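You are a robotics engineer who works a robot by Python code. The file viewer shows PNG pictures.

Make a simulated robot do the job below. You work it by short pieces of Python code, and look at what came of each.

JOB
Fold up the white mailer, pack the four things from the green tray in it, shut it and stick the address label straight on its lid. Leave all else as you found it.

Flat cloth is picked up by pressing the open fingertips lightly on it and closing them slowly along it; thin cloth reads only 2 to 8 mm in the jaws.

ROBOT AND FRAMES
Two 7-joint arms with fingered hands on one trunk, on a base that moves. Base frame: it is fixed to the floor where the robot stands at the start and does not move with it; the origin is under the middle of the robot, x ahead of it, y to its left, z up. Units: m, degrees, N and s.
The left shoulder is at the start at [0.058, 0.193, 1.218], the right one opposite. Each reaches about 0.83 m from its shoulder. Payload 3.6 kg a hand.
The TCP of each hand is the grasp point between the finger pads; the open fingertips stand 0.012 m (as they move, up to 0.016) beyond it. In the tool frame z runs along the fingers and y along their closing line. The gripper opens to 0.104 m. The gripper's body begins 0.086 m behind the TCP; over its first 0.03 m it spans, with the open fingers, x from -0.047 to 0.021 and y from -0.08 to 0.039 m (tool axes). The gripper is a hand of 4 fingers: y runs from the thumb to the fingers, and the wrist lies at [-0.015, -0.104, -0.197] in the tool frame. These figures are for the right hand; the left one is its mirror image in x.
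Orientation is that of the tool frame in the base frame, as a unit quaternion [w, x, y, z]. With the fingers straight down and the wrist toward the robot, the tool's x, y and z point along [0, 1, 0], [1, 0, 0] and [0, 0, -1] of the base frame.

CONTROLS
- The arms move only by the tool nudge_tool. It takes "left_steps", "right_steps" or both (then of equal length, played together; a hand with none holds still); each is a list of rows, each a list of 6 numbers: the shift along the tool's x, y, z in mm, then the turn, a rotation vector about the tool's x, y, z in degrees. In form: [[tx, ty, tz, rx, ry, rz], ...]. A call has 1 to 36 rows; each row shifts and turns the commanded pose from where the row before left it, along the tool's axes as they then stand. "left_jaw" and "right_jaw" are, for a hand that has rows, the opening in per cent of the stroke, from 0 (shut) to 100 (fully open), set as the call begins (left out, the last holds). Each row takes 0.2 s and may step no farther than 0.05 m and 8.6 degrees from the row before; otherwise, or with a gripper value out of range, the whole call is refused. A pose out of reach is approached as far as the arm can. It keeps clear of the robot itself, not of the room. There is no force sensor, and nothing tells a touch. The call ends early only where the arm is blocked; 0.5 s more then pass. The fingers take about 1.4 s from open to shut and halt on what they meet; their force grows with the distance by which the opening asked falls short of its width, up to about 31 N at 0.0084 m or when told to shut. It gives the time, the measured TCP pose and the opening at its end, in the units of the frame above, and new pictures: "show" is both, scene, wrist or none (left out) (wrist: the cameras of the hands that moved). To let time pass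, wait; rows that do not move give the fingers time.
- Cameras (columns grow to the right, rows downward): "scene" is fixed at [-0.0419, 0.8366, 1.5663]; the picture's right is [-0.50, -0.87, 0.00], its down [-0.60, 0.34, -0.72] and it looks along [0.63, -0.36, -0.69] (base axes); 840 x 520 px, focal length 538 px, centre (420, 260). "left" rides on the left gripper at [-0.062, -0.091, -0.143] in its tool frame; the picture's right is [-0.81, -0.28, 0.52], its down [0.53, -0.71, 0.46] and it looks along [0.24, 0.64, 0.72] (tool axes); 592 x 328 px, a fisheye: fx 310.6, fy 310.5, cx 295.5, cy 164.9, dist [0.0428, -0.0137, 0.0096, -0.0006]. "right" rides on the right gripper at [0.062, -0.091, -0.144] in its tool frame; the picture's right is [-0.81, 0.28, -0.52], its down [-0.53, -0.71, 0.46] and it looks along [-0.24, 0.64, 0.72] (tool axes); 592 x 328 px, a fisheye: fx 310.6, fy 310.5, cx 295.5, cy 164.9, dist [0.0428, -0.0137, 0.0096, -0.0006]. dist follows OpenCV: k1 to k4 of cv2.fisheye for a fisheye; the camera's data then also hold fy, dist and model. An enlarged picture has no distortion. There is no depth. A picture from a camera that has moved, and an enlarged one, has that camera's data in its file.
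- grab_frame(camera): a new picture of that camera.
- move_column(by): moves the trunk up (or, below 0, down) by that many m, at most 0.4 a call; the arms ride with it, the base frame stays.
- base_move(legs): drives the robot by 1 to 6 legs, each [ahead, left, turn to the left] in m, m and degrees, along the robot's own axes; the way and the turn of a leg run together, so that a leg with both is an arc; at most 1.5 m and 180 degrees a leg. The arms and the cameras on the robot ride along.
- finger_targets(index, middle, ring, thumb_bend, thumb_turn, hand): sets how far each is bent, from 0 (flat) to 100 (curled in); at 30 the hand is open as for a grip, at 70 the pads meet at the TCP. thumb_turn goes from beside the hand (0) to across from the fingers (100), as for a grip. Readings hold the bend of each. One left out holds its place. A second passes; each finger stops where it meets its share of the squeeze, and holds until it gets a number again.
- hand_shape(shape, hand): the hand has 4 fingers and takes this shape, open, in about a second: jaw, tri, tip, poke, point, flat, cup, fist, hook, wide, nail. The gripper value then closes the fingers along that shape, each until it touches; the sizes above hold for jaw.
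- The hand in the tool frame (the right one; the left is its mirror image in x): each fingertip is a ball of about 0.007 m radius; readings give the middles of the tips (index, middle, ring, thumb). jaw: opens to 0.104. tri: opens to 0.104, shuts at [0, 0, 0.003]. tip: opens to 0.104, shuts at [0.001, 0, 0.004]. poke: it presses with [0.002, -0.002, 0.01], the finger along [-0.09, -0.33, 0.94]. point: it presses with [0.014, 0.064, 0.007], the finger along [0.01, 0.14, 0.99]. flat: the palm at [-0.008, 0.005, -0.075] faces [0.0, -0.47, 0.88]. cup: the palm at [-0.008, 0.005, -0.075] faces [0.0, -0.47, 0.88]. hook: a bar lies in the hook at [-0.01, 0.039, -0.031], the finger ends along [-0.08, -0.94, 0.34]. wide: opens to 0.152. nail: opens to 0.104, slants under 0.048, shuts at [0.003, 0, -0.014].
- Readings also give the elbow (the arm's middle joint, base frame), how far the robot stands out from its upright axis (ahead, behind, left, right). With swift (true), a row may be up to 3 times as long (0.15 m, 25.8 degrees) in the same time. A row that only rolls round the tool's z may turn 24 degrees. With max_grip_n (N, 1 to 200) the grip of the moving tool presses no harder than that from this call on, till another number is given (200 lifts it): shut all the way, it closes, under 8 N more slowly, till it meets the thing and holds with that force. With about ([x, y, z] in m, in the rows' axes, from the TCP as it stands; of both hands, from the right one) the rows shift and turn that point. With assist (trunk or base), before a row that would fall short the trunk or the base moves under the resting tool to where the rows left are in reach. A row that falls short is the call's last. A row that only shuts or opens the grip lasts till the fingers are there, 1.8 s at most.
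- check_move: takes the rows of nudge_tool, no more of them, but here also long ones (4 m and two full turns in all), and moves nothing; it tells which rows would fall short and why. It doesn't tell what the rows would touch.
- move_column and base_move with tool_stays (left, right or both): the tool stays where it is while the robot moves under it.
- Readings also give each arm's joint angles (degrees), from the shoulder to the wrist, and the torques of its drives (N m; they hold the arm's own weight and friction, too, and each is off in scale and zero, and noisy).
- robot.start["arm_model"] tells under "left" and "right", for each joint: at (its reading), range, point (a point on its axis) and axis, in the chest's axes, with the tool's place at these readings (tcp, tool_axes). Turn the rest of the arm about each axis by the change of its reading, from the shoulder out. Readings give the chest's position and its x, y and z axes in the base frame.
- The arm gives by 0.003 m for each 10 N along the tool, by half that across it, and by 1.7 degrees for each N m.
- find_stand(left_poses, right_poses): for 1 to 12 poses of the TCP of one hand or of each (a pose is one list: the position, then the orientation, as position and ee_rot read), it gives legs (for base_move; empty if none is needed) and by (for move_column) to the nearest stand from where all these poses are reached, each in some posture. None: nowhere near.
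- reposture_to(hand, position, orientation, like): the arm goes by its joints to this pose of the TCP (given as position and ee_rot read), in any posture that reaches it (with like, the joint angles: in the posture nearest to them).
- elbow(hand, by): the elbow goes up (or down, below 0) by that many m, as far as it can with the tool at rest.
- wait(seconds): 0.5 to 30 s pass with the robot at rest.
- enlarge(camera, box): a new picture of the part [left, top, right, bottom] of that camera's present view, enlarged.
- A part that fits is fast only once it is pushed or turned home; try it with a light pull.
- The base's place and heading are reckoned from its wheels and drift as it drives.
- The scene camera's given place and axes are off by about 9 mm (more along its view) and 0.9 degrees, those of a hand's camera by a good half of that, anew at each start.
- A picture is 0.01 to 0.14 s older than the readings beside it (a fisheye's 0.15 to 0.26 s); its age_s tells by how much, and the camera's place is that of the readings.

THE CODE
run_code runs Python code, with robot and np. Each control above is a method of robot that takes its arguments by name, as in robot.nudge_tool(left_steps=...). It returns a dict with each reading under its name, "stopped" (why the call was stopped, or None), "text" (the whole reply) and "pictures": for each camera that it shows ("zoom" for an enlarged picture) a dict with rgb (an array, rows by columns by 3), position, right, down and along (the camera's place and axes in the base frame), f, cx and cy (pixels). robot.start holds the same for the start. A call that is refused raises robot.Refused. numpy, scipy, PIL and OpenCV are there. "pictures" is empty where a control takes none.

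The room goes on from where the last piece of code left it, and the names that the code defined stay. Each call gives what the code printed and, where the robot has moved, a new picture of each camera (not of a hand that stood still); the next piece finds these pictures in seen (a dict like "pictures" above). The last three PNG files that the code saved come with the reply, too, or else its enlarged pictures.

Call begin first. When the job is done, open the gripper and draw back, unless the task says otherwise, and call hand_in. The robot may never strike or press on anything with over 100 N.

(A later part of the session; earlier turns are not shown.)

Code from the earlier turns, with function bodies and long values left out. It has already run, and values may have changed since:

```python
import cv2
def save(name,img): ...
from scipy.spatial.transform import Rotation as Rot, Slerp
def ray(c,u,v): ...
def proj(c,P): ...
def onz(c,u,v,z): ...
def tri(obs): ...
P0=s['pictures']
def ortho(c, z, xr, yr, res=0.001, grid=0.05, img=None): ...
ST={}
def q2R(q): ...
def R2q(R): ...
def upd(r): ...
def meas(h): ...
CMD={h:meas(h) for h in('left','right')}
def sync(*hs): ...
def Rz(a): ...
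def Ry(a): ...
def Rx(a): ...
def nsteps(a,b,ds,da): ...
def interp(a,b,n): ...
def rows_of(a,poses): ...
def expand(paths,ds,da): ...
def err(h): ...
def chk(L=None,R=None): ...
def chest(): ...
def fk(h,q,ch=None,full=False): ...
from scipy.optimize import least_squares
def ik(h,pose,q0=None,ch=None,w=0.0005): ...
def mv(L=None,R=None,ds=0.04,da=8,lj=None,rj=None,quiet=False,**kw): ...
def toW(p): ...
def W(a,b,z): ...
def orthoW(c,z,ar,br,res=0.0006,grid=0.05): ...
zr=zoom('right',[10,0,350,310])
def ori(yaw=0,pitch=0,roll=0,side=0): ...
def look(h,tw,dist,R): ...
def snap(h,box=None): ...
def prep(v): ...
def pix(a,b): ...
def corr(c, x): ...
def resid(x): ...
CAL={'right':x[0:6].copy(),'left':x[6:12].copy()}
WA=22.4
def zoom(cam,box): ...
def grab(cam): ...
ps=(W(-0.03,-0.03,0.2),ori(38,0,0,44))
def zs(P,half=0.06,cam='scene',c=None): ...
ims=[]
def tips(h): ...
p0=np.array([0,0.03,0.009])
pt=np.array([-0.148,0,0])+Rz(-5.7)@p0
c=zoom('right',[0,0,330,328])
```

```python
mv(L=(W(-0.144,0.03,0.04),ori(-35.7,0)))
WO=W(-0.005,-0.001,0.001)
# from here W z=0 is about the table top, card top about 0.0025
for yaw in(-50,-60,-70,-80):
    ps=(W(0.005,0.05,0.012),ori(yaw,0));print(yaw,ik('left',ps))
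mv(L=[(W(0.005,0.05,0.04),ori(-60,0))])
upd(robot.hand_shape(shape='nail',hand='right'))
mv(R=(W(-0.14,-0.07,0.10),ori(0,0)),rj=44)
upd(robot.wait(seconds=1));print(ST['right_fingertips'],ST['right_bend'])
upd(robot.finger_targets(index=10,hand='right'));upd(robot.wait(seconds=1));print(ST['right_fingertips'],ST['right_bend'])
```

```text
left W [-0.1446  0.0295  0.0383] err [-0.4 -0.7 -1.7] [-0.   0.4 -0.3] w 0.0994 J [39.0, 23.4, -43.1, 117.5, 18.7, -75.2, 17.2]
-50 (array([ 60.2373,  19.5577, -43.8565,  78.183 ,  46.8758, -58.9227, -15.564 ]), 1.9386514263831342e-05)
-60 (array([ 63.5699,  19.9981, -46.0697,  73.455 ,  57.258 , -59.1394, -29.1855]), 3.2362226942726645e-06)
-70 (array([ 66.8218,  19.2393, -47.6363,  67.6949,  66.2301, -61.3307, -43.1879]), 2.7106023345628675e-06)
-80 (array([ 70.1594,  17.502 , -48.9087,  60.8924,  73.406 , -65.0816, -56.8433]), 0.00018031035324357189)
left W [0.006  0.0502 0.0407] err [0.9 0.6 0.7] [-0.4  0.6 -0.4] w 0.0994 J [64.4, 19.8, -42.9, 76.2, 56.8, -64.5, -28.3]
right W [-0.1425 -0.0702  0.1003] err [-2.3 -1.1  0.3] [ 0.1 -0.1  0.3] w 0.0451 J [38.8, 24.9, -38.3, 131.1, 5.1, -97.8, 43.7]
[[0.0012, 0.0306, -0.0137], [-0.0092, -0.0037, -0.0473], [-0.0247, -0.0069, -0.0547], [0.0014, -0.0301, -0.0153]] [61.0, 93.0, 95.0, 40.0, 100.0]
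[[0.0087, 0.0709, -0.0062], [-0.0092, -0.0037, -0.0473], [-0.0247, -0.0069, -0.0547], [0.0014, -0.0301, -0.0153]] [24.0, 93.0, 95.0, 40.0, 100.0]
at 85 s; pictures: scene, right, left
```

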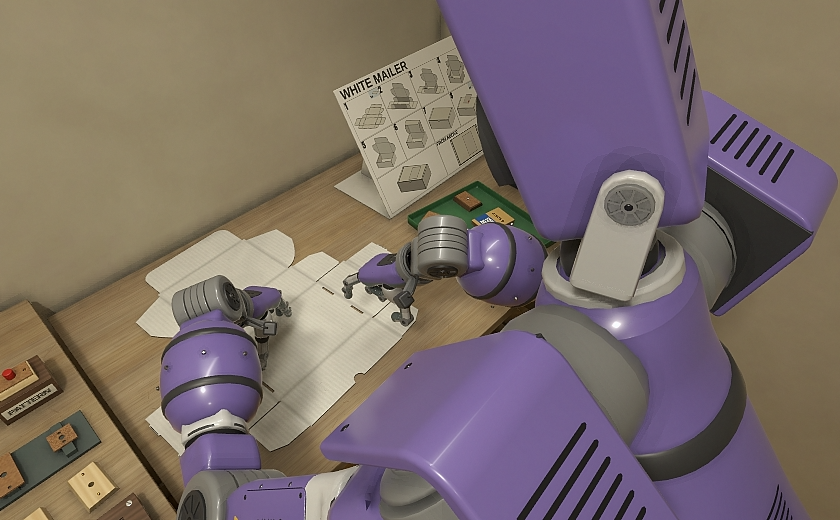

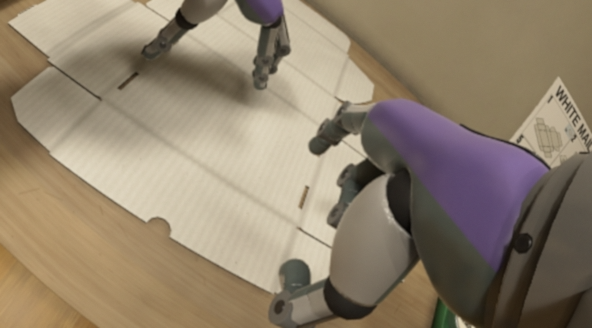

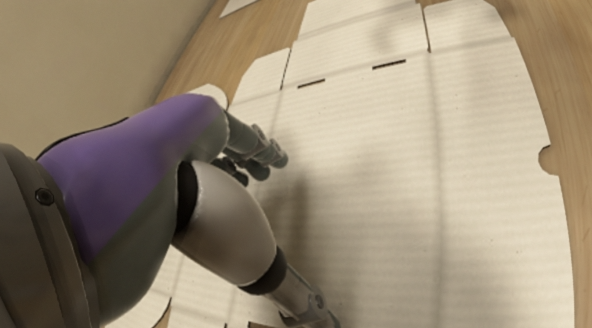

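```python
upd(robot.finger_targets(index=0,hand='right'));upd(robot.wait(seconds=1));print(ST['right_fingertips'],ST['right_bend'])
def wrench(h,t0):
    q=ST[h+'_joint angles'];P,R,pts,axs=fk(h,q,full=True)
    J=np.cross(axs,P-pts)  # 7x3
    dt=np.array(ST[h+'_joint torques'])-t0
    w=np.array([1/.5,1/.5,1/.25,1/.3,1/.08,1/.08,1/.05])
    F=-np.linalg.lstsq(J*w[:,None],dt*w,rcond=None)[0]
    return F@Rz(WA)   # force on the hand, W axes
def tq(h): return np.array(ST[h+'_joint torques'],float)
def at(h,pt,R,off): return (W(*pt)-R@np.array(off,float),R)
TH=np.array(ST['right_fingertips'][3])
mv(L=(W(0.005,0.05,0.018),ori(-60,0)));t0L=tq('left')
mv(L=(W(0.005,0.05,0.008),ori(-60,0)));print(wrench('left',t0L),tips('left'))
R0=ori(0,0)
mv(R=at('right',(-0.163,-0.06,0.03),R0,TH));print(tips('right'))
mv(R=at('right',(-0.163,-0.06,0.016),R0,TH));t0=tq('right');print(tips('right')[3])
for z in(0.013,0.011,0.009,0.007):
    mv(R=at('right',(-0.163,-0.06,z),R0,TH),quiet=True);print(z,tips('right')[3],wrench('right',t0))
P=W(*tips('right')[3])
save('a.png',np.hstack([zs(P,0.04,'right')['rgb'],zs(P,0.04,'left')['rgb']]))
```

```text
[[0.0118, 0.0964, -0.0248], [-0.0092, -0.0037, -0.0473], [-0.0247, -0.0069, -0.0547], [0.0014, -0.0301, -0.0153]] [0.0, 93.0, 95.0, 40.0, 100.0]
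left W [0.0039 0.0489 0.0172] err [-0.6 -1.4 -0.8] [-0.2  0.4 -0.3] w 0.0994 J [62.9, 19.0, -43.2, 73.9, 56.3, -61.7, -30.2]
left W [0.005  0.048  0.0129] err [ 0.7 -1.8  4.9] [-0.8 -0.7 -0.3] w 0.0982 J [62.2, 18.8, -43.0, 72.9, 56.7, -59.9, -31.7]
[-0.582   0.0266  9.6074] [[ 0.0288 -0.0052  0.011 ]
 [ 0.0427  0.0024  0.011 ]
 [ 0.0595  0.01    0.014 ]
 [-0.024   0.0996  0.011 ]]
right W [-0.1356 -0.0619  0.0145] err [-2.2 -1.5 -0.2] [ 0.1 -0.1  0.3] w 0.1124 J [32.8, 24.2, -41.6, 118.2, -1.4, -81.1, 45.5]
[[-0.0393 -0.0496  0.0395]
 [-0.1393 -0.0712  0.0618]
 [-0.1424 -0.0867  0.0692]
 [-0.1657 -0.0607  0.0298]]
right W [-0.1354 -0.0618  0.0007] err [-2.1 -1.3  0. ] [ 0.1 -0.2  0.3] w 0.1124 J [31.9, 24.1, -41.9, 116.2, -2.3, -78.5, 45.9]
[-0.1656 -0.0606  0.0159]
0.013 [-0.1659 -0.0609  0.0109] [ 1.1925  0.2133 -1.4093]
0.011 [-0.1649 -0.0604  0.01  ] [ 0.3936  0.1485 -0.236 ]
0.009 [-0.1637 -0.0595  0.0087] [1.0035 0.7091 0.0086]
0.007 [-0.1636 -0.0603  0.0081] [ 0.052  -0.5437  2.9456]
at 93 s; pictures: scene, right, left, a.png
```

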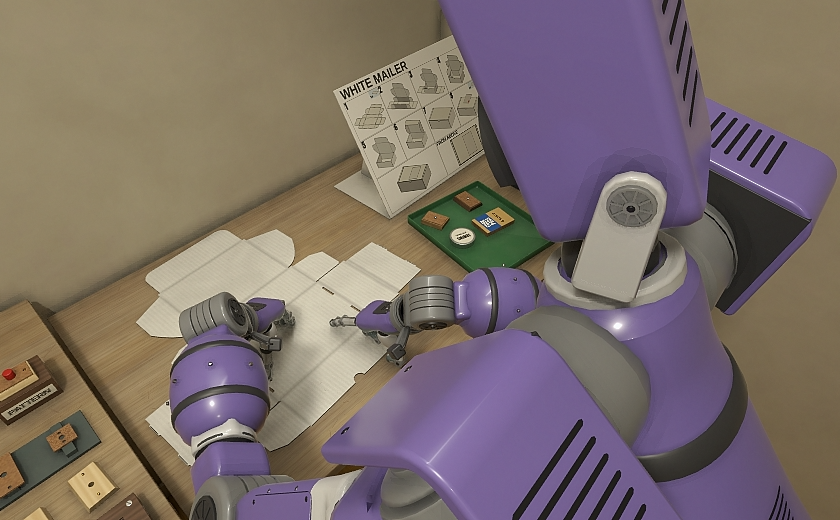

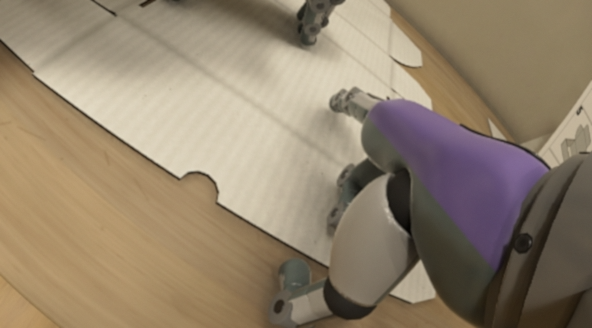

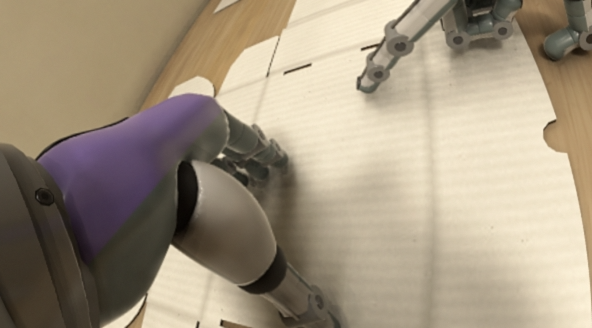

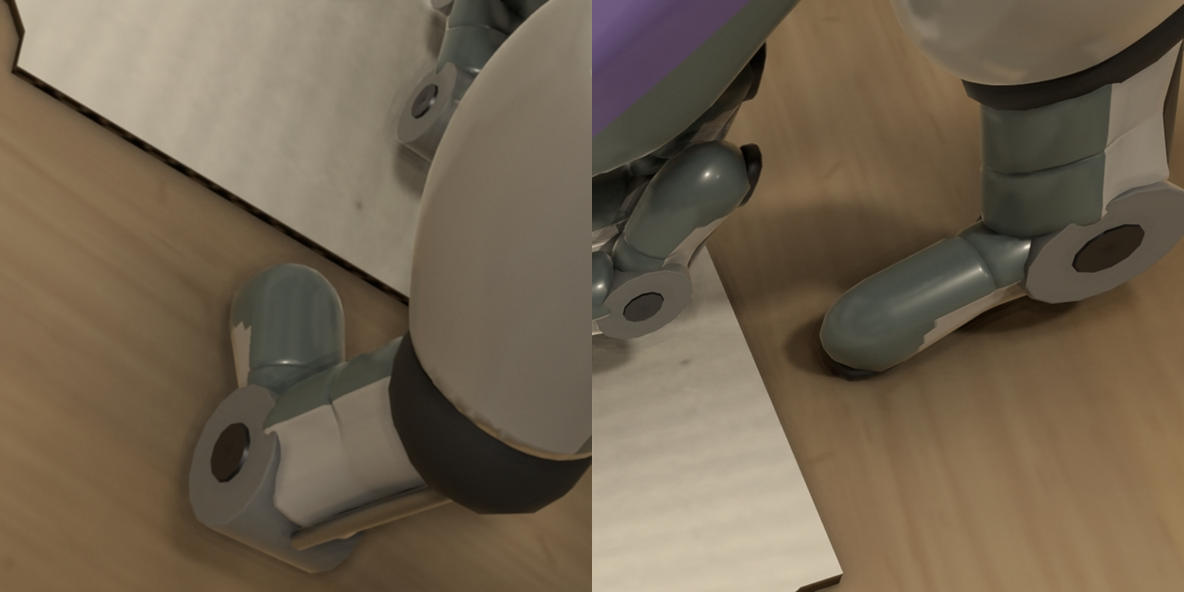

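```python
for a in(-0.158,-0.155,-0.152,-0.150,-0.148):
    mv(R=at('right',(a,-0.06,0.008),R0,TH),quiet=True);F=wrench('right',t0);print(a,tips('right')[3],F,ST['right_fingertips'][3])
    if F[0]<-4:break
P=W(*tips('right')[3])
save('a.png',np.hstack([zs(P,0.04,'right')['rgb'],zs(P,0.04,'left')['rgb']]))
```

```text
-0.158 [-0.1598 -0.0615  0.0078] [-1.099  -0.0019  2.1316] [0.0008, -0.03, -0.015]
-0.155 [-0.1553 -0.06    0.0086] [-0.7039 -0.3206  1.6581] [0.0008, -0.03, -0.015]
-0.152 [-0.1541 -0.0611  0.0068] [-0.9463  0.4045  2.4972] [0.0007, -0.0306, -0.0152]
-0.15 [-0.1527 -0.0597  0.0083] [-4.3877 -0.1052  4.0319] [0.0007, -0.0306, -0.0152]
at 95 s; pictures: scene, right, a.png
```

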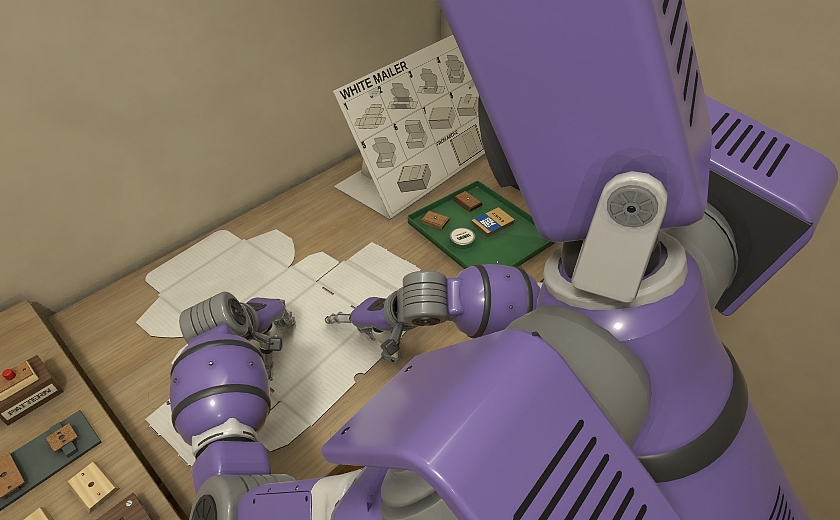

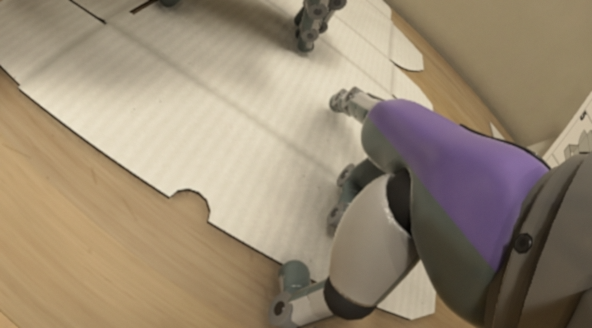

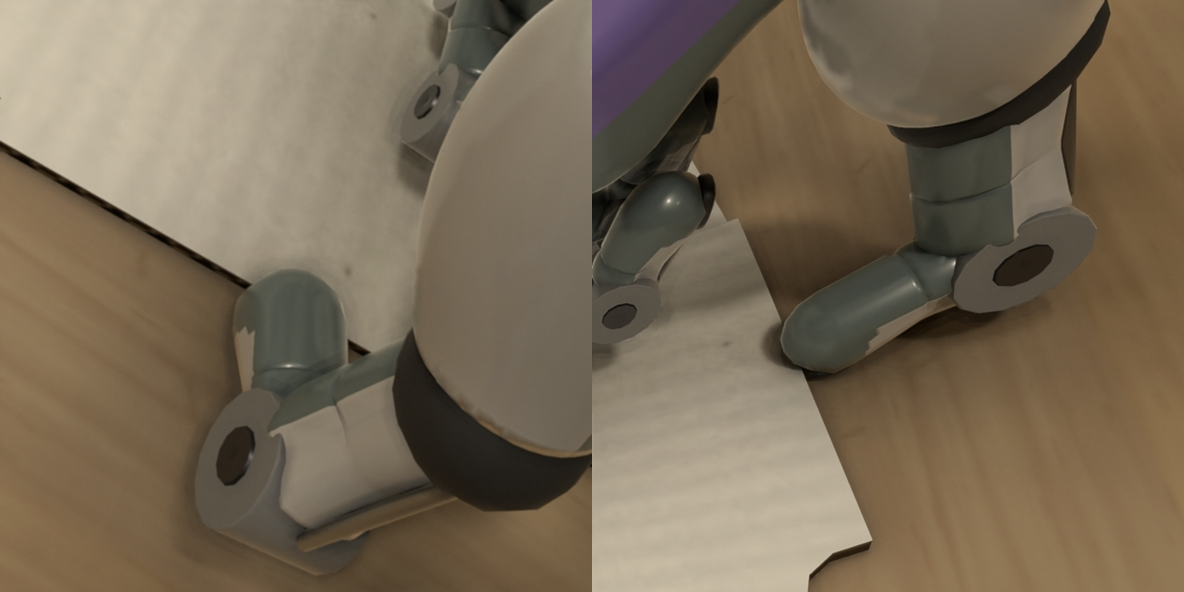

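```python
for th in(4,8,14,20):
    t=np.radians(th);a=-0.149+0.075*(1-np.cos(t));z=0.008+0.075*np.sin(t)
    mv(R=at('right',(a,-0.06,z),R0,TH),quiet=True);F=wrench('right',t0);print(th,tips('right')[3],F,ST['right_fingertips'][3])
P=W(*tips('right')[3])
save('a.png',np.hstack([zs(P,0.04,'right')['rgb'],zs(P,0.04,'left')['rgb']]))
```

```text
4 [-0.1516 -0.0595  0.0089] [-1.4747  0.2826 -2.4683] [0.0014, -0.0313, -0.0138]
8 [-0.152  -0.0597  0.0151] [-1.3551  0.8291 -2.0142] [0.0025, -0.0322, -0.0142]
14 [-0.1475 -0.061   0.0248] [ 1.0546  0.1634 -0.7638] [0.0014, -0.0314, -0.0149]
20 [-0.1454 -0.0607  0.0301] [ 0.8596  0.2508 -0.6285] [0.001, -0.0313, -0.0132]
at 98 s; pictures: scene, right, a.png
```

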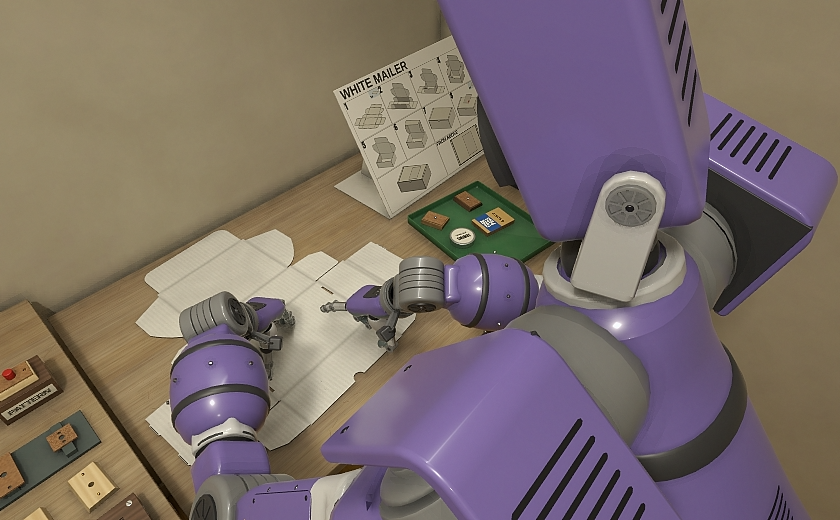

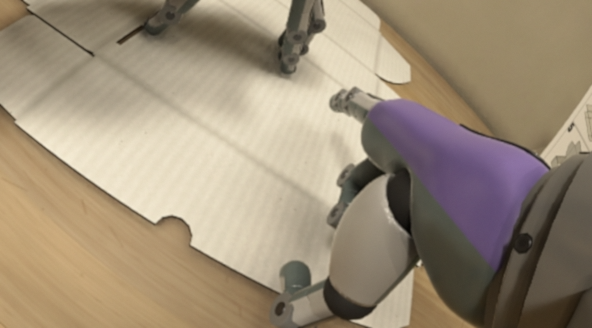

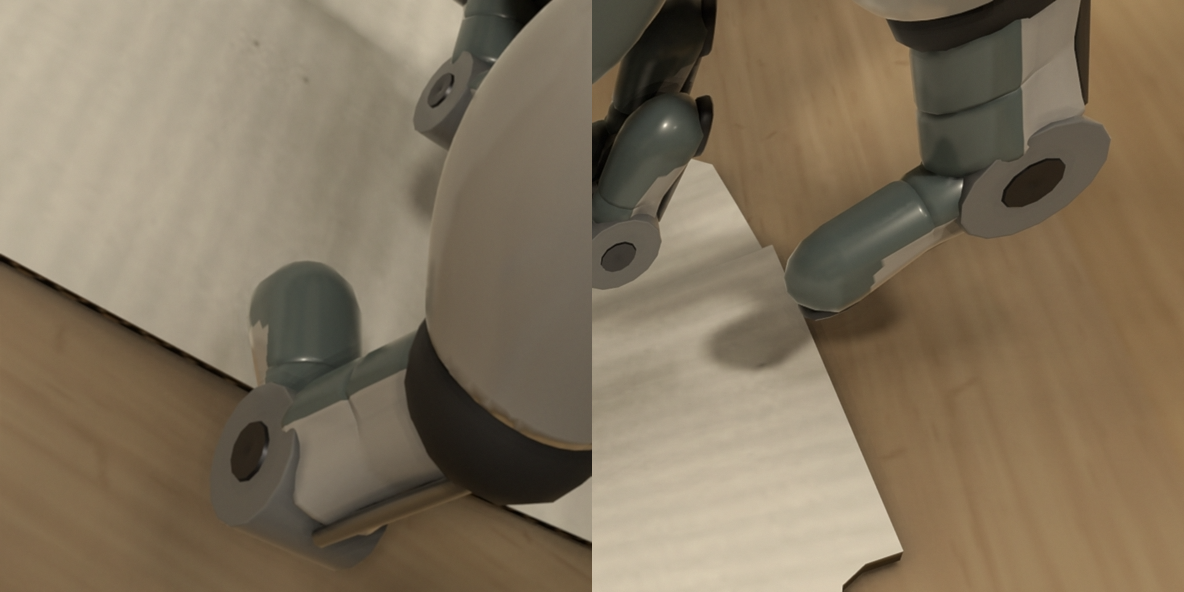

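```python
ZC=0.002
def hinge(p,ax,deg):
    R=Rot.from_rotvec(np.array(ax,float)*np.radians(deg)).as_matrix();p=np.array(p,float)/1000
    T=np.eye(4);T[:3,:3]=R;T[:3,3]=p-R@p;return T
ANG=dict(F=0,B=0,L=0,T=0,FL=0,FR=0,BL=0,BR=0,DL=0,DR=0,SL=0,SR=0,RL=0,RR=0,IL=0,IR=0)
BOX=[0.,0.,0.]  # a,b (m), yaw deg in W
def panels(ang=None,box=None):
    A=dict(ANG);A.update(ang or {});box=box or BOX
    T0=np.eye(4);T0[:3,:3]=Rz(box[2]);T0[:3,3]=[box[0],box[1],ZC]
    P={}
    P['base']=(T0,[(-74,-116),(74,-116),(74,116),(-74,116)])
    TF=T0@hinge((-74,0,0),(0,1,0),A['F']);P['F']=(TF,[(-74,-113),(-149.5,-113),(-149.5,-10.5),(-139,0),(-149.5,10.5),(-149.5,113),(-74,113)])
    TB=T0@hinge((74,0,0),(0,-1,0),A['B']);P['B']=(TB,[(74,-113),(147.5,-113),(147.5,113),(74,113)])
    TL=TB@hinge((147.5,0,0),(0,-1,0),A['L']);P['L']=(TL,[(147.5,-105),(292.5,-105),(292.5,105),(147.5,105)])
    TT=TL@hinge((292.5,0,0),(0,-1,0),A['T']);P['T']=(TT,[(292.5,-100),(343,-100),(357,-94),(363,-80),(363,80),(357,94),(343,100),(292.5,100)])
    for n,s_ in(('L',1),('R',-1)):
        m=lambda L:[(a,s_*b) for a,b in L]
        P['F'+n]=(TF@hinge((0,s_*113,0),(s_,0,0),A['F'+n]),m([(-77.5,113),(-77.5,178),(-81,182.5),(-131,182.5),(-144,158),(-147.5,113)]))
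        P['B'+n]=(TB@hinge((0,s_*113,0),(s_,0,0),A['B'+n]),m([(77.5,113),(77.5,178),(81,182.5),(131,182.5),(144,158),(147.5,113)]))
        P['D'+n]=(TL@hinge((0,s_*105,0),(s_,0,0),A['D'+n]),m([(151,105),(155,120),(170,140),(190,157),(213,171),(263,171),(286,105)]))
        TS=T0@hinge((0,s_*116,0),(s_,0,0),A['S'+n]);P['S'+n]=(TS,m([(-75,116),(-75,191),(75,191),(75,116)]))
        TR=TS@hinge((0,s_*191,0),(s_,0,0),A['R'+n]);P['R'+n]=(TR,m([(-71,191),(-71,198),(71,198),(71,191)]))
        TI=TR@hinge((0,s_*198,0),(s_,0,0),A['I'+n]);P['I'+n]=(TI,m([(-71,198),(-68,270.5),(68,270.5),(71,198)]))
        for k in(1,-1): P['slot'+n+str(k)]=(T0,m([(k*24,107.5),(k*54,107.5),(k*54,111.5),(k*24,111.5)]))
    return P
def bp(name,a,b,n=0,ang=None,box=None):
    T=panels(ang,box)[name][0];return (T@np.array([a/1000,b/1000,n/1000,1]))[:3]
def overlay(c,ang=None,box=None,scale=1,only=None):
    im=cv2.resize(c['rgb'],None,fx=scale,fy=scale,interpolation=cv2.INTER_CUBIC) if scale!=1 else c['rgb'].copy()
    for n,(T,pl) in panels(ang,box).items():
        if only and n not in only: continue
        pl=np.array(pl+[pl[0]],float)/1000
        pts=np.vstack([np.linspace(pl[i],pl[i+1],8) for i in range(len(pl)-1)])
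        Pw=(np.c_[pts,np.zeros(len(pts)),np.ones(len(pts))]@T.T)[:,:3]@Rz(WA).T+WO
        ok=(Pw-c['position'])@c['along']>0.01
        uv=(proj(c,Pw)+0.5)*scale-0.5
        for i in range(len(uv)-1):
            if ok[i] and ok[i+1] and np.abs(uv[i:i+2]).max()<5000: cv2.line(im,tuple(np.round(uv[i]*8).astype(int).tolist()),tuple(np.round(uv[i+1]*8).astype(int).tolist()),(255,0,0),1,cv2.LINE_AA,3)
    return im
cr=zoom('right',[0,0,330,328]);cl=zoom('left',[262,0,592,328])
save('a.png',np.hstack([overlay(cr),overlay(cl)]))
```

```text
at 98 s; pictures: a.png
```

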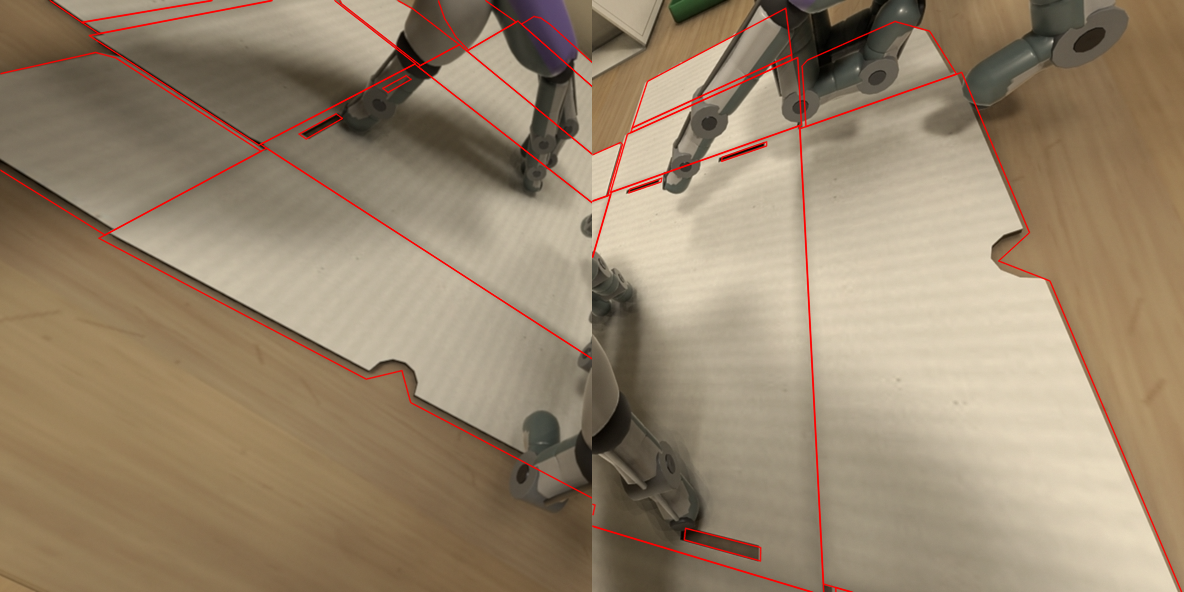

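```python
def triW(*o):
    p,e=tri(o);return np.round(toW(p)*1000,1),e
print(triW((cr,415,396),(cl,431,229)));print(triW((cr,370,370),(cl,455,278)))
print(triW((cr,303,134),(cl,169,551)))
```

```text
(array([-147.3,  -10.6,    4.7]), [0.0002, 0.0002])
(array([-147.4,   11.4,    6.3]), [0.0005, 0.0005])
(array([-55.1, 108.3,   4.9]), [0.0, 0.0])
at 98 s; pictures: none, as the robot has not moved
```

```python
mv(L=(W(0.005,0.05,0.006),ori(-60,0)),quiet=True);print(wrench('left',t0L))
mv(R=[at('right',(-0.162,-0.06,0.03),R0,TH),at('right',(-0.162,-0.06,0.013),R0,TH)],quiet=True);t0=tq('right')
mv(R=at('right',(-0.160,-0.06,0.0075),R0,TH),quiet=True);print(tips('right')[3],wrench('right',t0))
ims=[]
for a in(-0.150,-0.147,-0.145):
    mv(R=at('right',(a,-0.06,0.0075),R0,TH),quiet=True);F=wrench('right',t0);print(a,tips('right')[3],F,ST['right_fingertips'][3])
ims.append(zs(W(-0.15,-0.06,0.015),0.025,'left')['rgb'])
for th in(4,8,12):
    t=np.radians(th);a=-0.145+0.075*(1-np.cos(t));z=0.008+0.075*np.sin(t)
    mv(R=at('right',(a,-0.06,z),R0,TH),quiet=True);F=wrench('right',t0);print(th,tips('right')[3],F,ST['right_fingertips'][3])
    ims.append(zs(W(-0.15,-0.06,0.015),0.025,'left')['rgb'])
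save('a.png',cv2.resize(np.hstack(ims),None,fx=.6,fy=.6,interpolation=cv2.INTER_AREA))
```

```text
[ 1.6313 -0.8216 13.1888]
[-0.1629 -0.0616  0.0065] [-1.1243  0.5968  4.0206]
-0.15 [-0.1525 -0.0623  0.006 ] [-3.3596  0.1347  4.8371] [0.001, -0.0313, -0.0132]
-0.147 [-0.1504 -0.0649  0.0083] [-5.6238 -0.5416  5.7755] [-0.0003, -0.0314, -0.0145]
-0.145 [-0.1514 -0.0618  0.0077] [-9.8306 -0.7601  8.3267] [0.0006, -0.0331, -0.0138]
4 [-0.1508 -0.0623  0.0097] [-3.6601 -0.5846 -1.108 ] [0.0002, -0.0333, -0.013]
8 [-0.1502 -0.0628  0.014 ] [-4.5025 -0.5995 -1.1745] [0.0002, -0.0333, -0.013]
12 [-0.1445 -0.0624  0.0211] [0.2123 0.0115 0.1089] [0.0002, -0.0304, -0.0139]
at 104 s; pictures: scene, right, left, a.png
```

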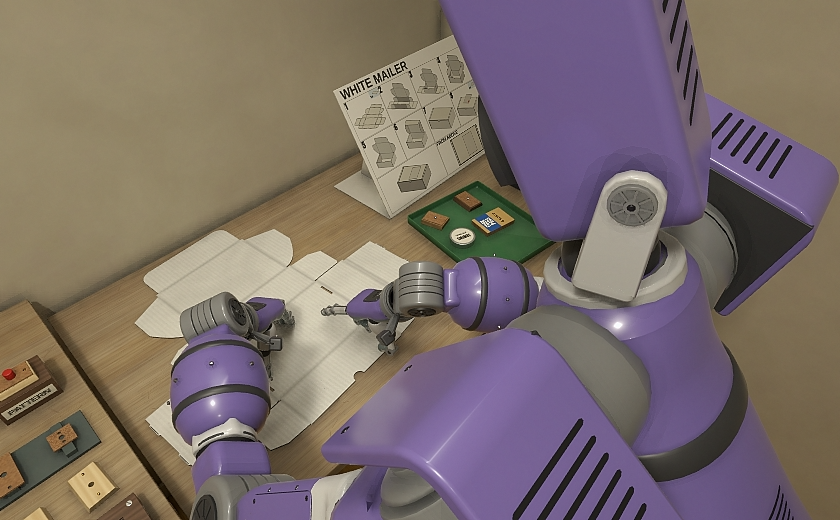

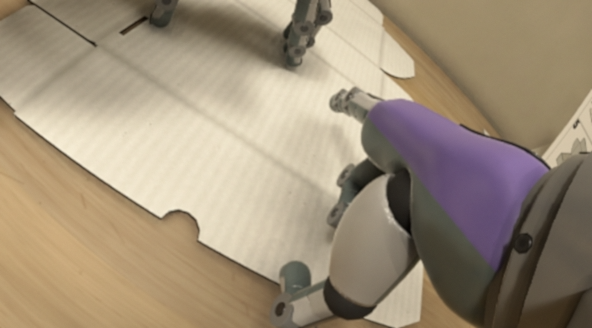

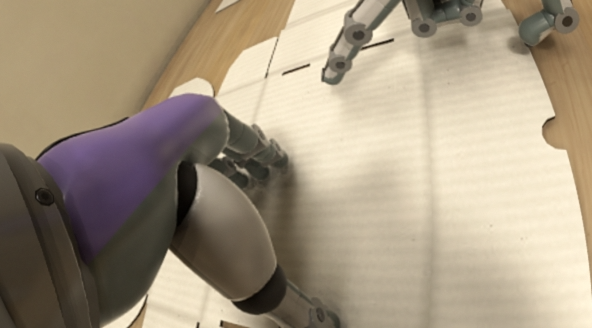

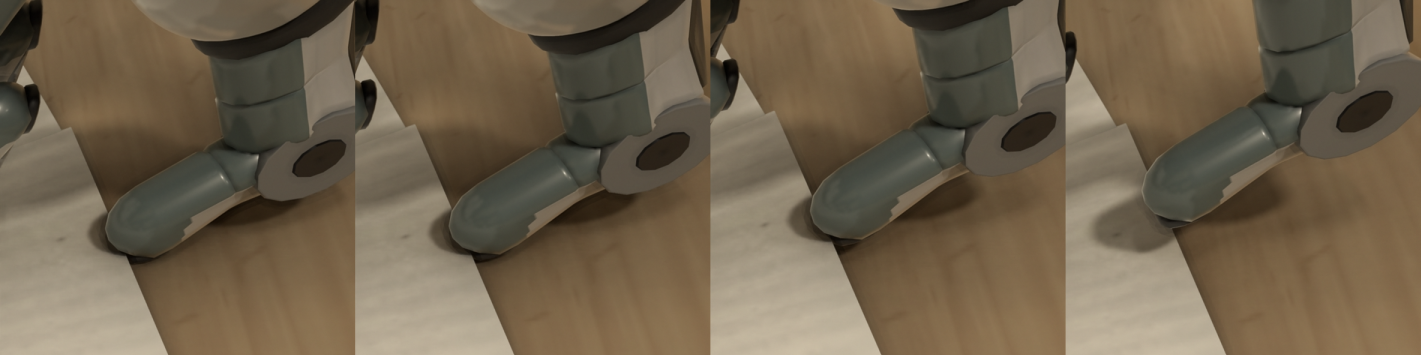

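```python
mv(L=(W(0.005,0.05,0.08),ori(-60,0)),R=(W(-0.13,-0.06,0.10),ori(0,0)))
mv(L=(W(-0.06,0.12,0.2),ori(20,-5)),R=(W(-0.06,-0.14,0.2),ori(-20,-5)))
cr1=grab('right');cl1=grab('left')
mv(L=(W(-0.1,0.22,0.2),ori(0,-5)),R=(W(-0.1,-0.25,0.2),ori(0,-5)))
cr2=grab('right');cl2=grab('left');cs=grab('scene')
save('a.png',np.vstack([np.hstack([overlay(cl1),overlay(cr1)]),np.hstack([overlay(cl2),overlay(cr2)])]))
```

```text
left W [0.0043 0.0499 0.0784] err [-0.6 -0.3 -1.6] [-0.2  0.3 -0.2] w 0.1036 J [66.1, 21.2, -41.8, 82.3, 56.5, -69.4, -23.7]
right W [-0.131  -0.0598  0.1001] err [-1.  -0.2  0.1] [ 0.1 -0.1  0.3] w 0.1133 J [40.8, 22.7, -39.3, 128.2, 4.6, -97.6, 43.4]
left W [-0.0599  0.1201  0.1976] err [ 0.1  0.1 -2.4] [-0.   0.2  0. ] w 0.1036 J [74.9, 28.3, -50.2, 116.3, 29.1, -115.2, 74.2]
right W [-0.061  -0.1412  0.1988] err [-0.5 -1.5 -1.2] [ 0.  -0.1 -0. ] w 0.1133 J [63.0, 25.7, -31.7, 117.8, 20.2, -115.4, 53.8]
left W [-0.1013  0.2235  0.1995] err [-2.5  2.7 -0.5] [ 0.   0.2 -0.5] w 0.1036 J [69.7, 58.8, -45.6, 129.9, 48.7, -90.6, 57.5]
right W [-0.1016 -0.2485  0.1973] err [-2.   0.7 -2.7] [0.1 0.1 0.4] w 0.1133 J [48.8, 50.3, -14.7, 124.2, 46.4, -95.1, 33.1]
at 111 s; pictures: scene, right, left, a.png
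```

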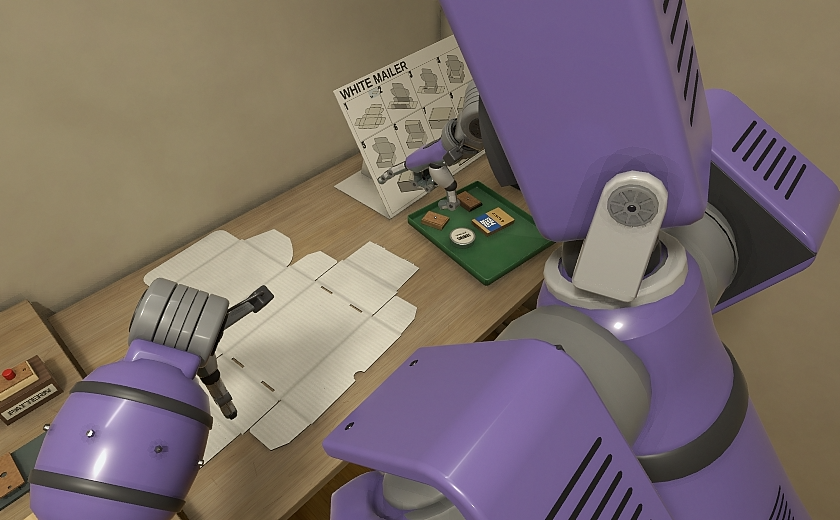

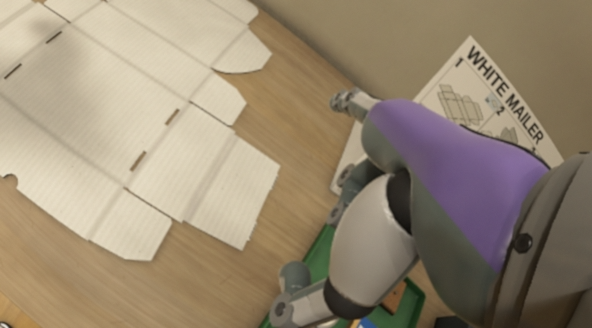

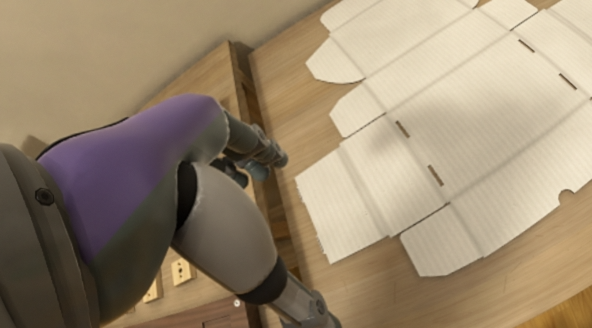

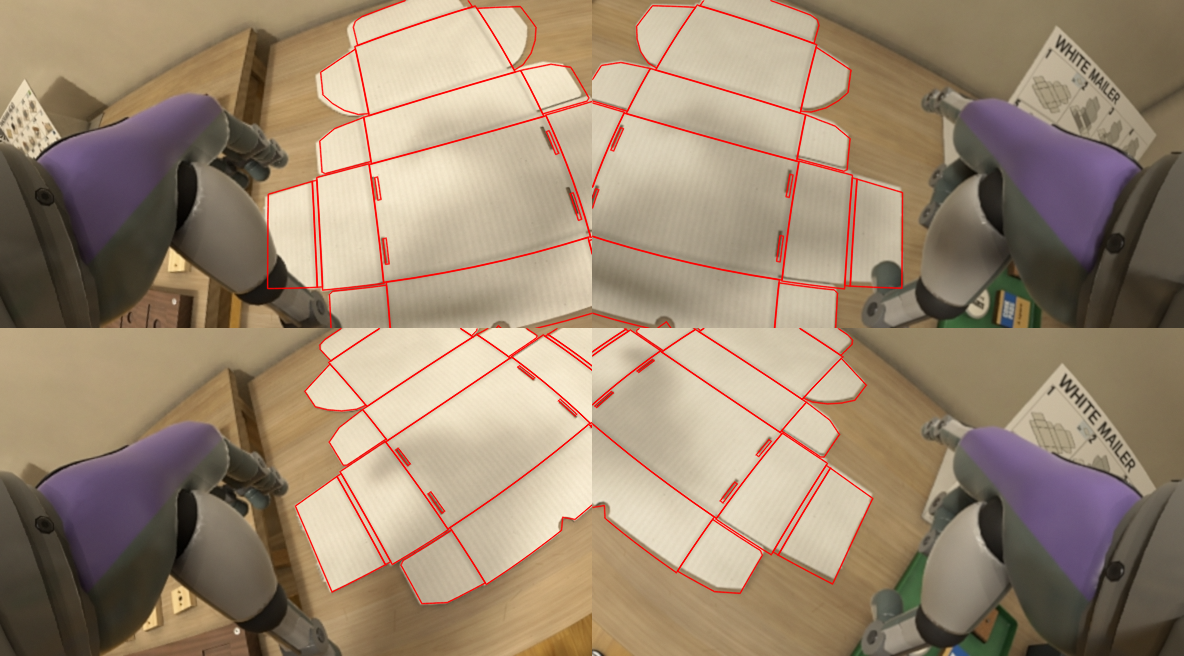

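```python
zs0=robot.enlarge(camera='scene',box=[120,210,430,480])['pictures']['zoom']
# features picked in the first scene enlargement (blank at its start pose = W shifted by +5,+1 mm)
pts=[((39,109.5),(346,291)),((-39,109.5),(403,337)),((39,-109.5),(519,153)),((-39,-109.5),(574,189)),((68,270.5),(168,401)),((-68,270.5),(266,497)),((68,-270.5),(604,61)),((-68,-270.5),(697,112)),((263,171),(150,213)),((263,-171),(419,36)),((-131,182.5),(407,461)),((-131,-182.5),(692,189)),((131,182.5),(218,293)),((292.5,105),(192,160)),((292.5,-105),(360,54))]
def rs(x):
    c=corr(zs0,x);return np.r_[np.concatenate([proj(c,W(a/1000+0.005,b/1000+0.001,0.003))[0]-uv for (a,b),uv in pts]),x[:3]/0.015,x[3:]/0.015]
so=least_squares(rs,np.zeros(6),x_scale=0.01);print(so.x,rs(so.x)[:-6].std())
CAL['scene']=so.x
cs=grab('scene');S0=corr(P0['scene'],CAL['scene'])
print('nb far corner',triW((cl2,230,41),(cl1,250,29),(corr(zr,CAL['right']),381,10),(S0,27,300)))
zn=triW((cl2,230,41),(cl1,250,29),(corr(zr,CAL['right']),381,10),(S0,27,300))[0][2]/1000
for uv in[(27,300),(100,410),(178,516)]: print('nb edge',toW(onz(S0,*uv,WO[2]+zn)))
for uv in[(290,514),(400,410),(500,322),(628,200),(55,310),(190,516),(360,154)]: print('table',toW(onz(S0,*uv,WO[2])))
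for uv in[(486,281),(409,218),(477,182),(557,233)]: print('tray',toW(onz(S0,*uv,WO[2]+0.015)))
for uv in[(334,186),(389,219),(498,145)]: print('sheet',toW(onz(S0,*uv,WO[2])))
print('robot',toW([*ST['robot x, y, heading'][:2],0]))
```

```text
[ 0.0017 -0.0102  0.008  -0.0019 -0.0024 -0.0059] 0.8025056260307786
nb far corner (array([396.8, 275.2,  59.5]), [0.009, 0.0095, 0.0034, 0.0064])
nb edge [0.406  0.2779 0.0595]
nb edge [0.0911 0.3118 0.0595]
nb edge [-0.1359  0.3291  0.0595]
table [-0.2237  0.2277  0.    ]
table [-0.2404  0.0048  0.    ]
table [-0.2695 -0.2545  0.    ]
table [-0.3085 -0.7637  0.    ]
table [0.4158 0.2505 0.    ]
table [-0.1152  0.317   0.    ]
table [ 0.3277 -0.5119  0.    ]
tray [-0.1969 -0.3151  0.015 ]
tray [ 0.0469 -0.3724  0.015 ]
tray [ 0.0039 -0.582   0.015 ]
tray [-0.2386 -0.5334  0.015 ]
sheet [ 0.2806 -0.3675  0.    ]
sheet [ 0.0921 -0.3551  0.    ]
sheet [ 0.0652 -0.7771  0.    ]
robot [-0.5583  0.0312 -0.7804]
at 111 s; pictures: 170_zoom.png
```

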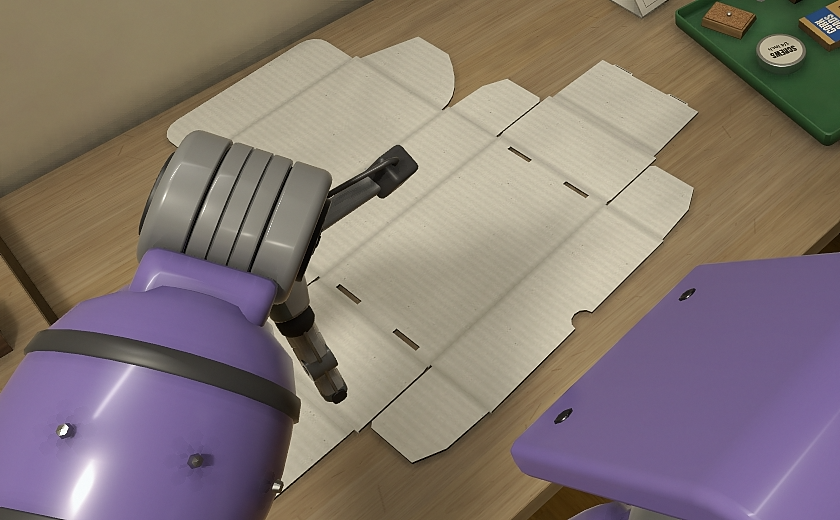

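```python
for h in('left','right'): upd(robot.hand_shape(shape='nail',hand=h))
mv(L=(W(0.04,0.21,0.10),ori(0,0)),R=(W(0.04,-0.22,0.10),ori(0,0)),lj=44,rj=44)
upd(robot.wait(seconds=1))
for h in('left','right'):
    upd(robot.finger_targets(thumb_bend=0,hand=h))
upd(robot.wait(seconds=1))
for h in('left','right'): print(ST[h+'_fingertips'],ST[h+'_bend'])
IX={h:np.array(ST[h+'_fingertips'][0]) for h in('left','right')}
def both(pl,pr,**k): return mv(L=at('left',pl,R0,IX['left']),R=at('right',pr,R0,IX['right']),**k)
both((0.088,0.22,0.02),(0.088,-0.22,0.02))
print(tips('left'),tips('right'))
t0L=tq('left');t0=tq('right')
```

```text
left W [0.0394 0.2095 0.0978] err [-0.4 -0.7 -2.2] [-0.2  0.4 -0.2] w 0.0453 J [70.3, 41.5, -53.3, 94.4, 34.0, -69.5, 45.5]
right W [ 0.0383 -0.2223  0.0983] err [-0.7 -2.8 -1.7] [ 0.2 -0.1  0.3] w 0.047 J [58.5, 32.6, -28.5, 89.8, 29.7, -72.5, 22.7]
[[-0.0009, 0.0296, -0.0137], [0.0085, -0.0041, -0.0469], [0.0247, -0.0074, -0.0548], [0.0218, -0.0726, -0.0094]] [61.0, 93.0, 95.0, 4.0, 100.0]
[[0.0016, 0.0301, -0.0133], [-0.0083, -0.0042, -0.0481], [-0.0245, -0.0072, -0.0549], [-0.02, -0.0688, -0.0058]] [61.0, 93.0, 95.0, 15.0, 100.0]
left W [0.0565 0.2162 0.0032] err [ 0.1 -5.1 -3.1] [-0.2  0.5 -0.2] w 0.0909 J [66.1, 35.4, -56.2, 77.3, 29.4, -54.5, 43.0]
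right W [ 0.0569 -0.2206  0.004 ] err [-1.3  0.5 -2.7] [ 0.2 -0.1  0.3] w 0.0877 J [57.1, 26.6, -30.9, 72.3, 26.2, -56.7, 18.6]
[[ 0.0862  0.2151  0.0166]
 [ 0.0529  0.2247  0.0501]
 [ 0.0498  0.2409  0.0581]
 [-0.0159  0.2382  0.0133]] [[ 0.0869 -0.2189  0.0174]
 [ 0.0526 -0.2291  0.0521]
 [ 0.0496 -0.2453  0.0588]
 [-0.0131 -0.2423  0.01  ]]
at 120 s; pictures: scene, right, left
```

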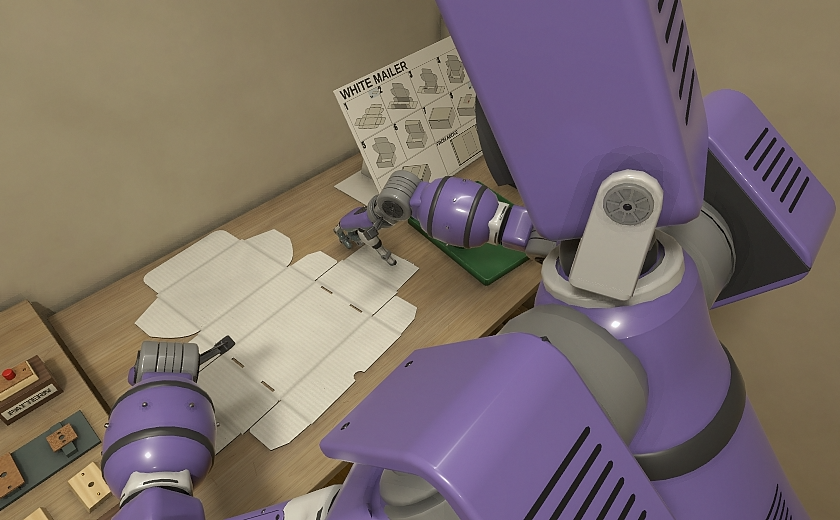

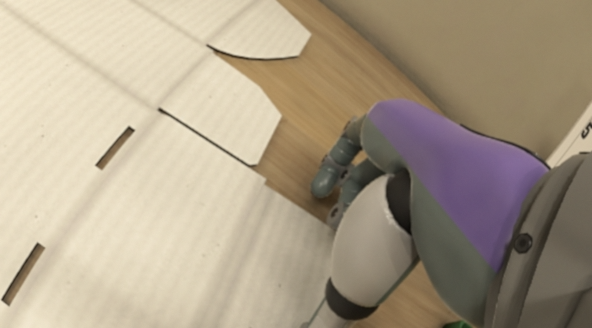

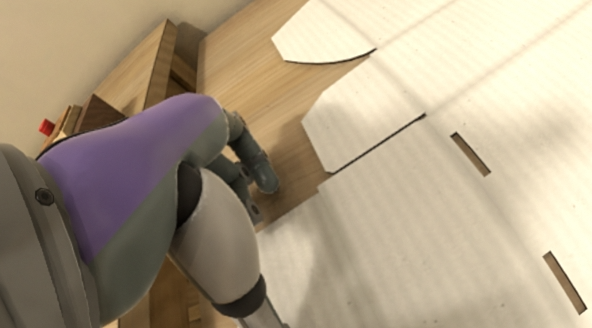

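```python
both((0.088,0.22,0.05),(0.088,-0.22,0.05))
for h in('left','right'):
    upd(robot.finger_targets(thumb_bend=0,thumb_turn=45,hand=h))
upd(robot.wait(seconds=1))
for h in('left','right'): print(ST[h+'_fingertips'],ST[h+'_bend'])
```

```text
left W [0.0584 0.2162 0.0337] err [ 1.8 -4.4 -2.6] [-0.1  0.3 -0.1] w 0.0909 J [67.7, 36.9, -55.1, 81.5, 30.9, -58.8, 42.8]
right W [ 0.0593 -0.2216  0.0344] err [ 1.3  0.5 -2.3] [ 0.1 -0.2  0.3] w 0.0883 J [58.3, 27.8, -30.2, 76.4, 27.0, -61.5, 19.2]
[[-0.0009, 0.0296, -0.0137], [0.0085, -0.0041, -0.0469], [0.0247, -0.0074, -0.0548], [-0.0772, -0.0718, -0.0368]] [61.0, 93.0, 95.0, 0.0, 46.0]
[[0.0016, 0.0301, -0.0133], [-0.0083, -0.0042, -0.0481], [-0.0245, -0.0072, -0.0549], [0.077, -0.0712, -0.0356]] [61.0, 93.0, 95.0, 1.0, 44.0]
at 125 s; pictures: scene, right, left
```

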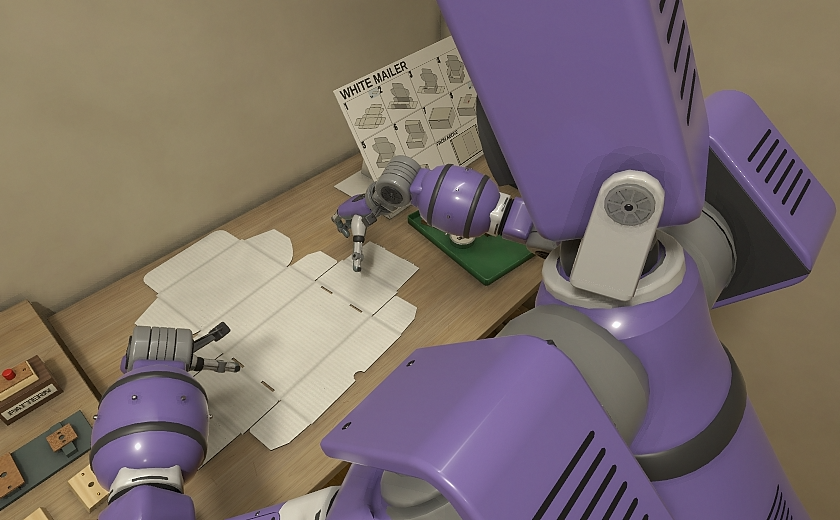

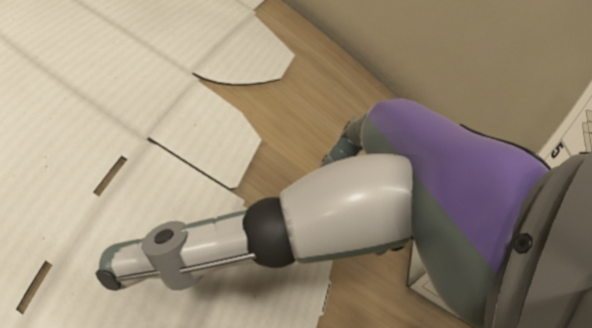

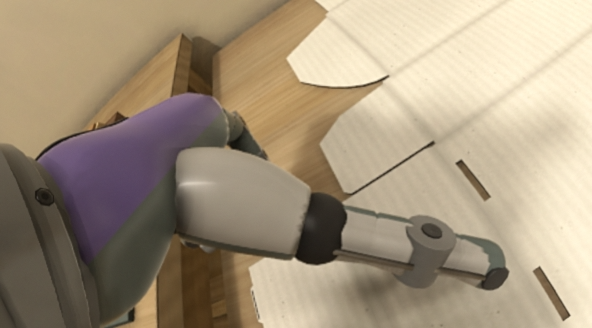

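```python
sync()
both((0.086,0.22,0.016),(0.086,-0.22,0.016),quiet=True);t0L=tq('left');t0=tq('right')
print(tips('left')[0],tips('right')[0])
both((0.086,0.22,0.008),(0.086,-0.22,0.008),quiet=True)
print(tips('left')[0],wrench('left',t0L),tips('right')[0],wrench('right',t0))
def pullpts(f):
    c=np.array([-0.19*f,0,0]);Rr=Rz(-5*f)
    return c+Rr@[0.074,0.22,0.008],c+Rr@[0.074,-0.22,0.008]
both(*pullpts(0.0),ds=0.006,quiet=True)
both(*pullpts(0.3),ds=0.008,quiet=True)
print(tips('left')[0],wrench('left',t0L),tips('right')[0],wrench('right',t0))
BOX=[-0.057,0,-1.5]
save('a.png',np.hstack([overlay(grab('left')),overlay(grab('right'))]))
```

```text
[0.0831 0.2206 0.0144] [ 0.0844 -0.2196  0.0144]
[0.0834 0.2216 0.0078] [-0.0317 -0.1868 -0.0919] [ 0.0835 -0.2191  0.0086] [-0.6439 -0.3622  0.9248]
[0.0228 0.2213 0.008 ] [ 1.6296 -0.7336 -0.6989] [ 0.0108 -0.2233  0.0102] [-0.0785  0.4637  1.5703]
at 129 s; pictures: scene, right, left, a.png
```

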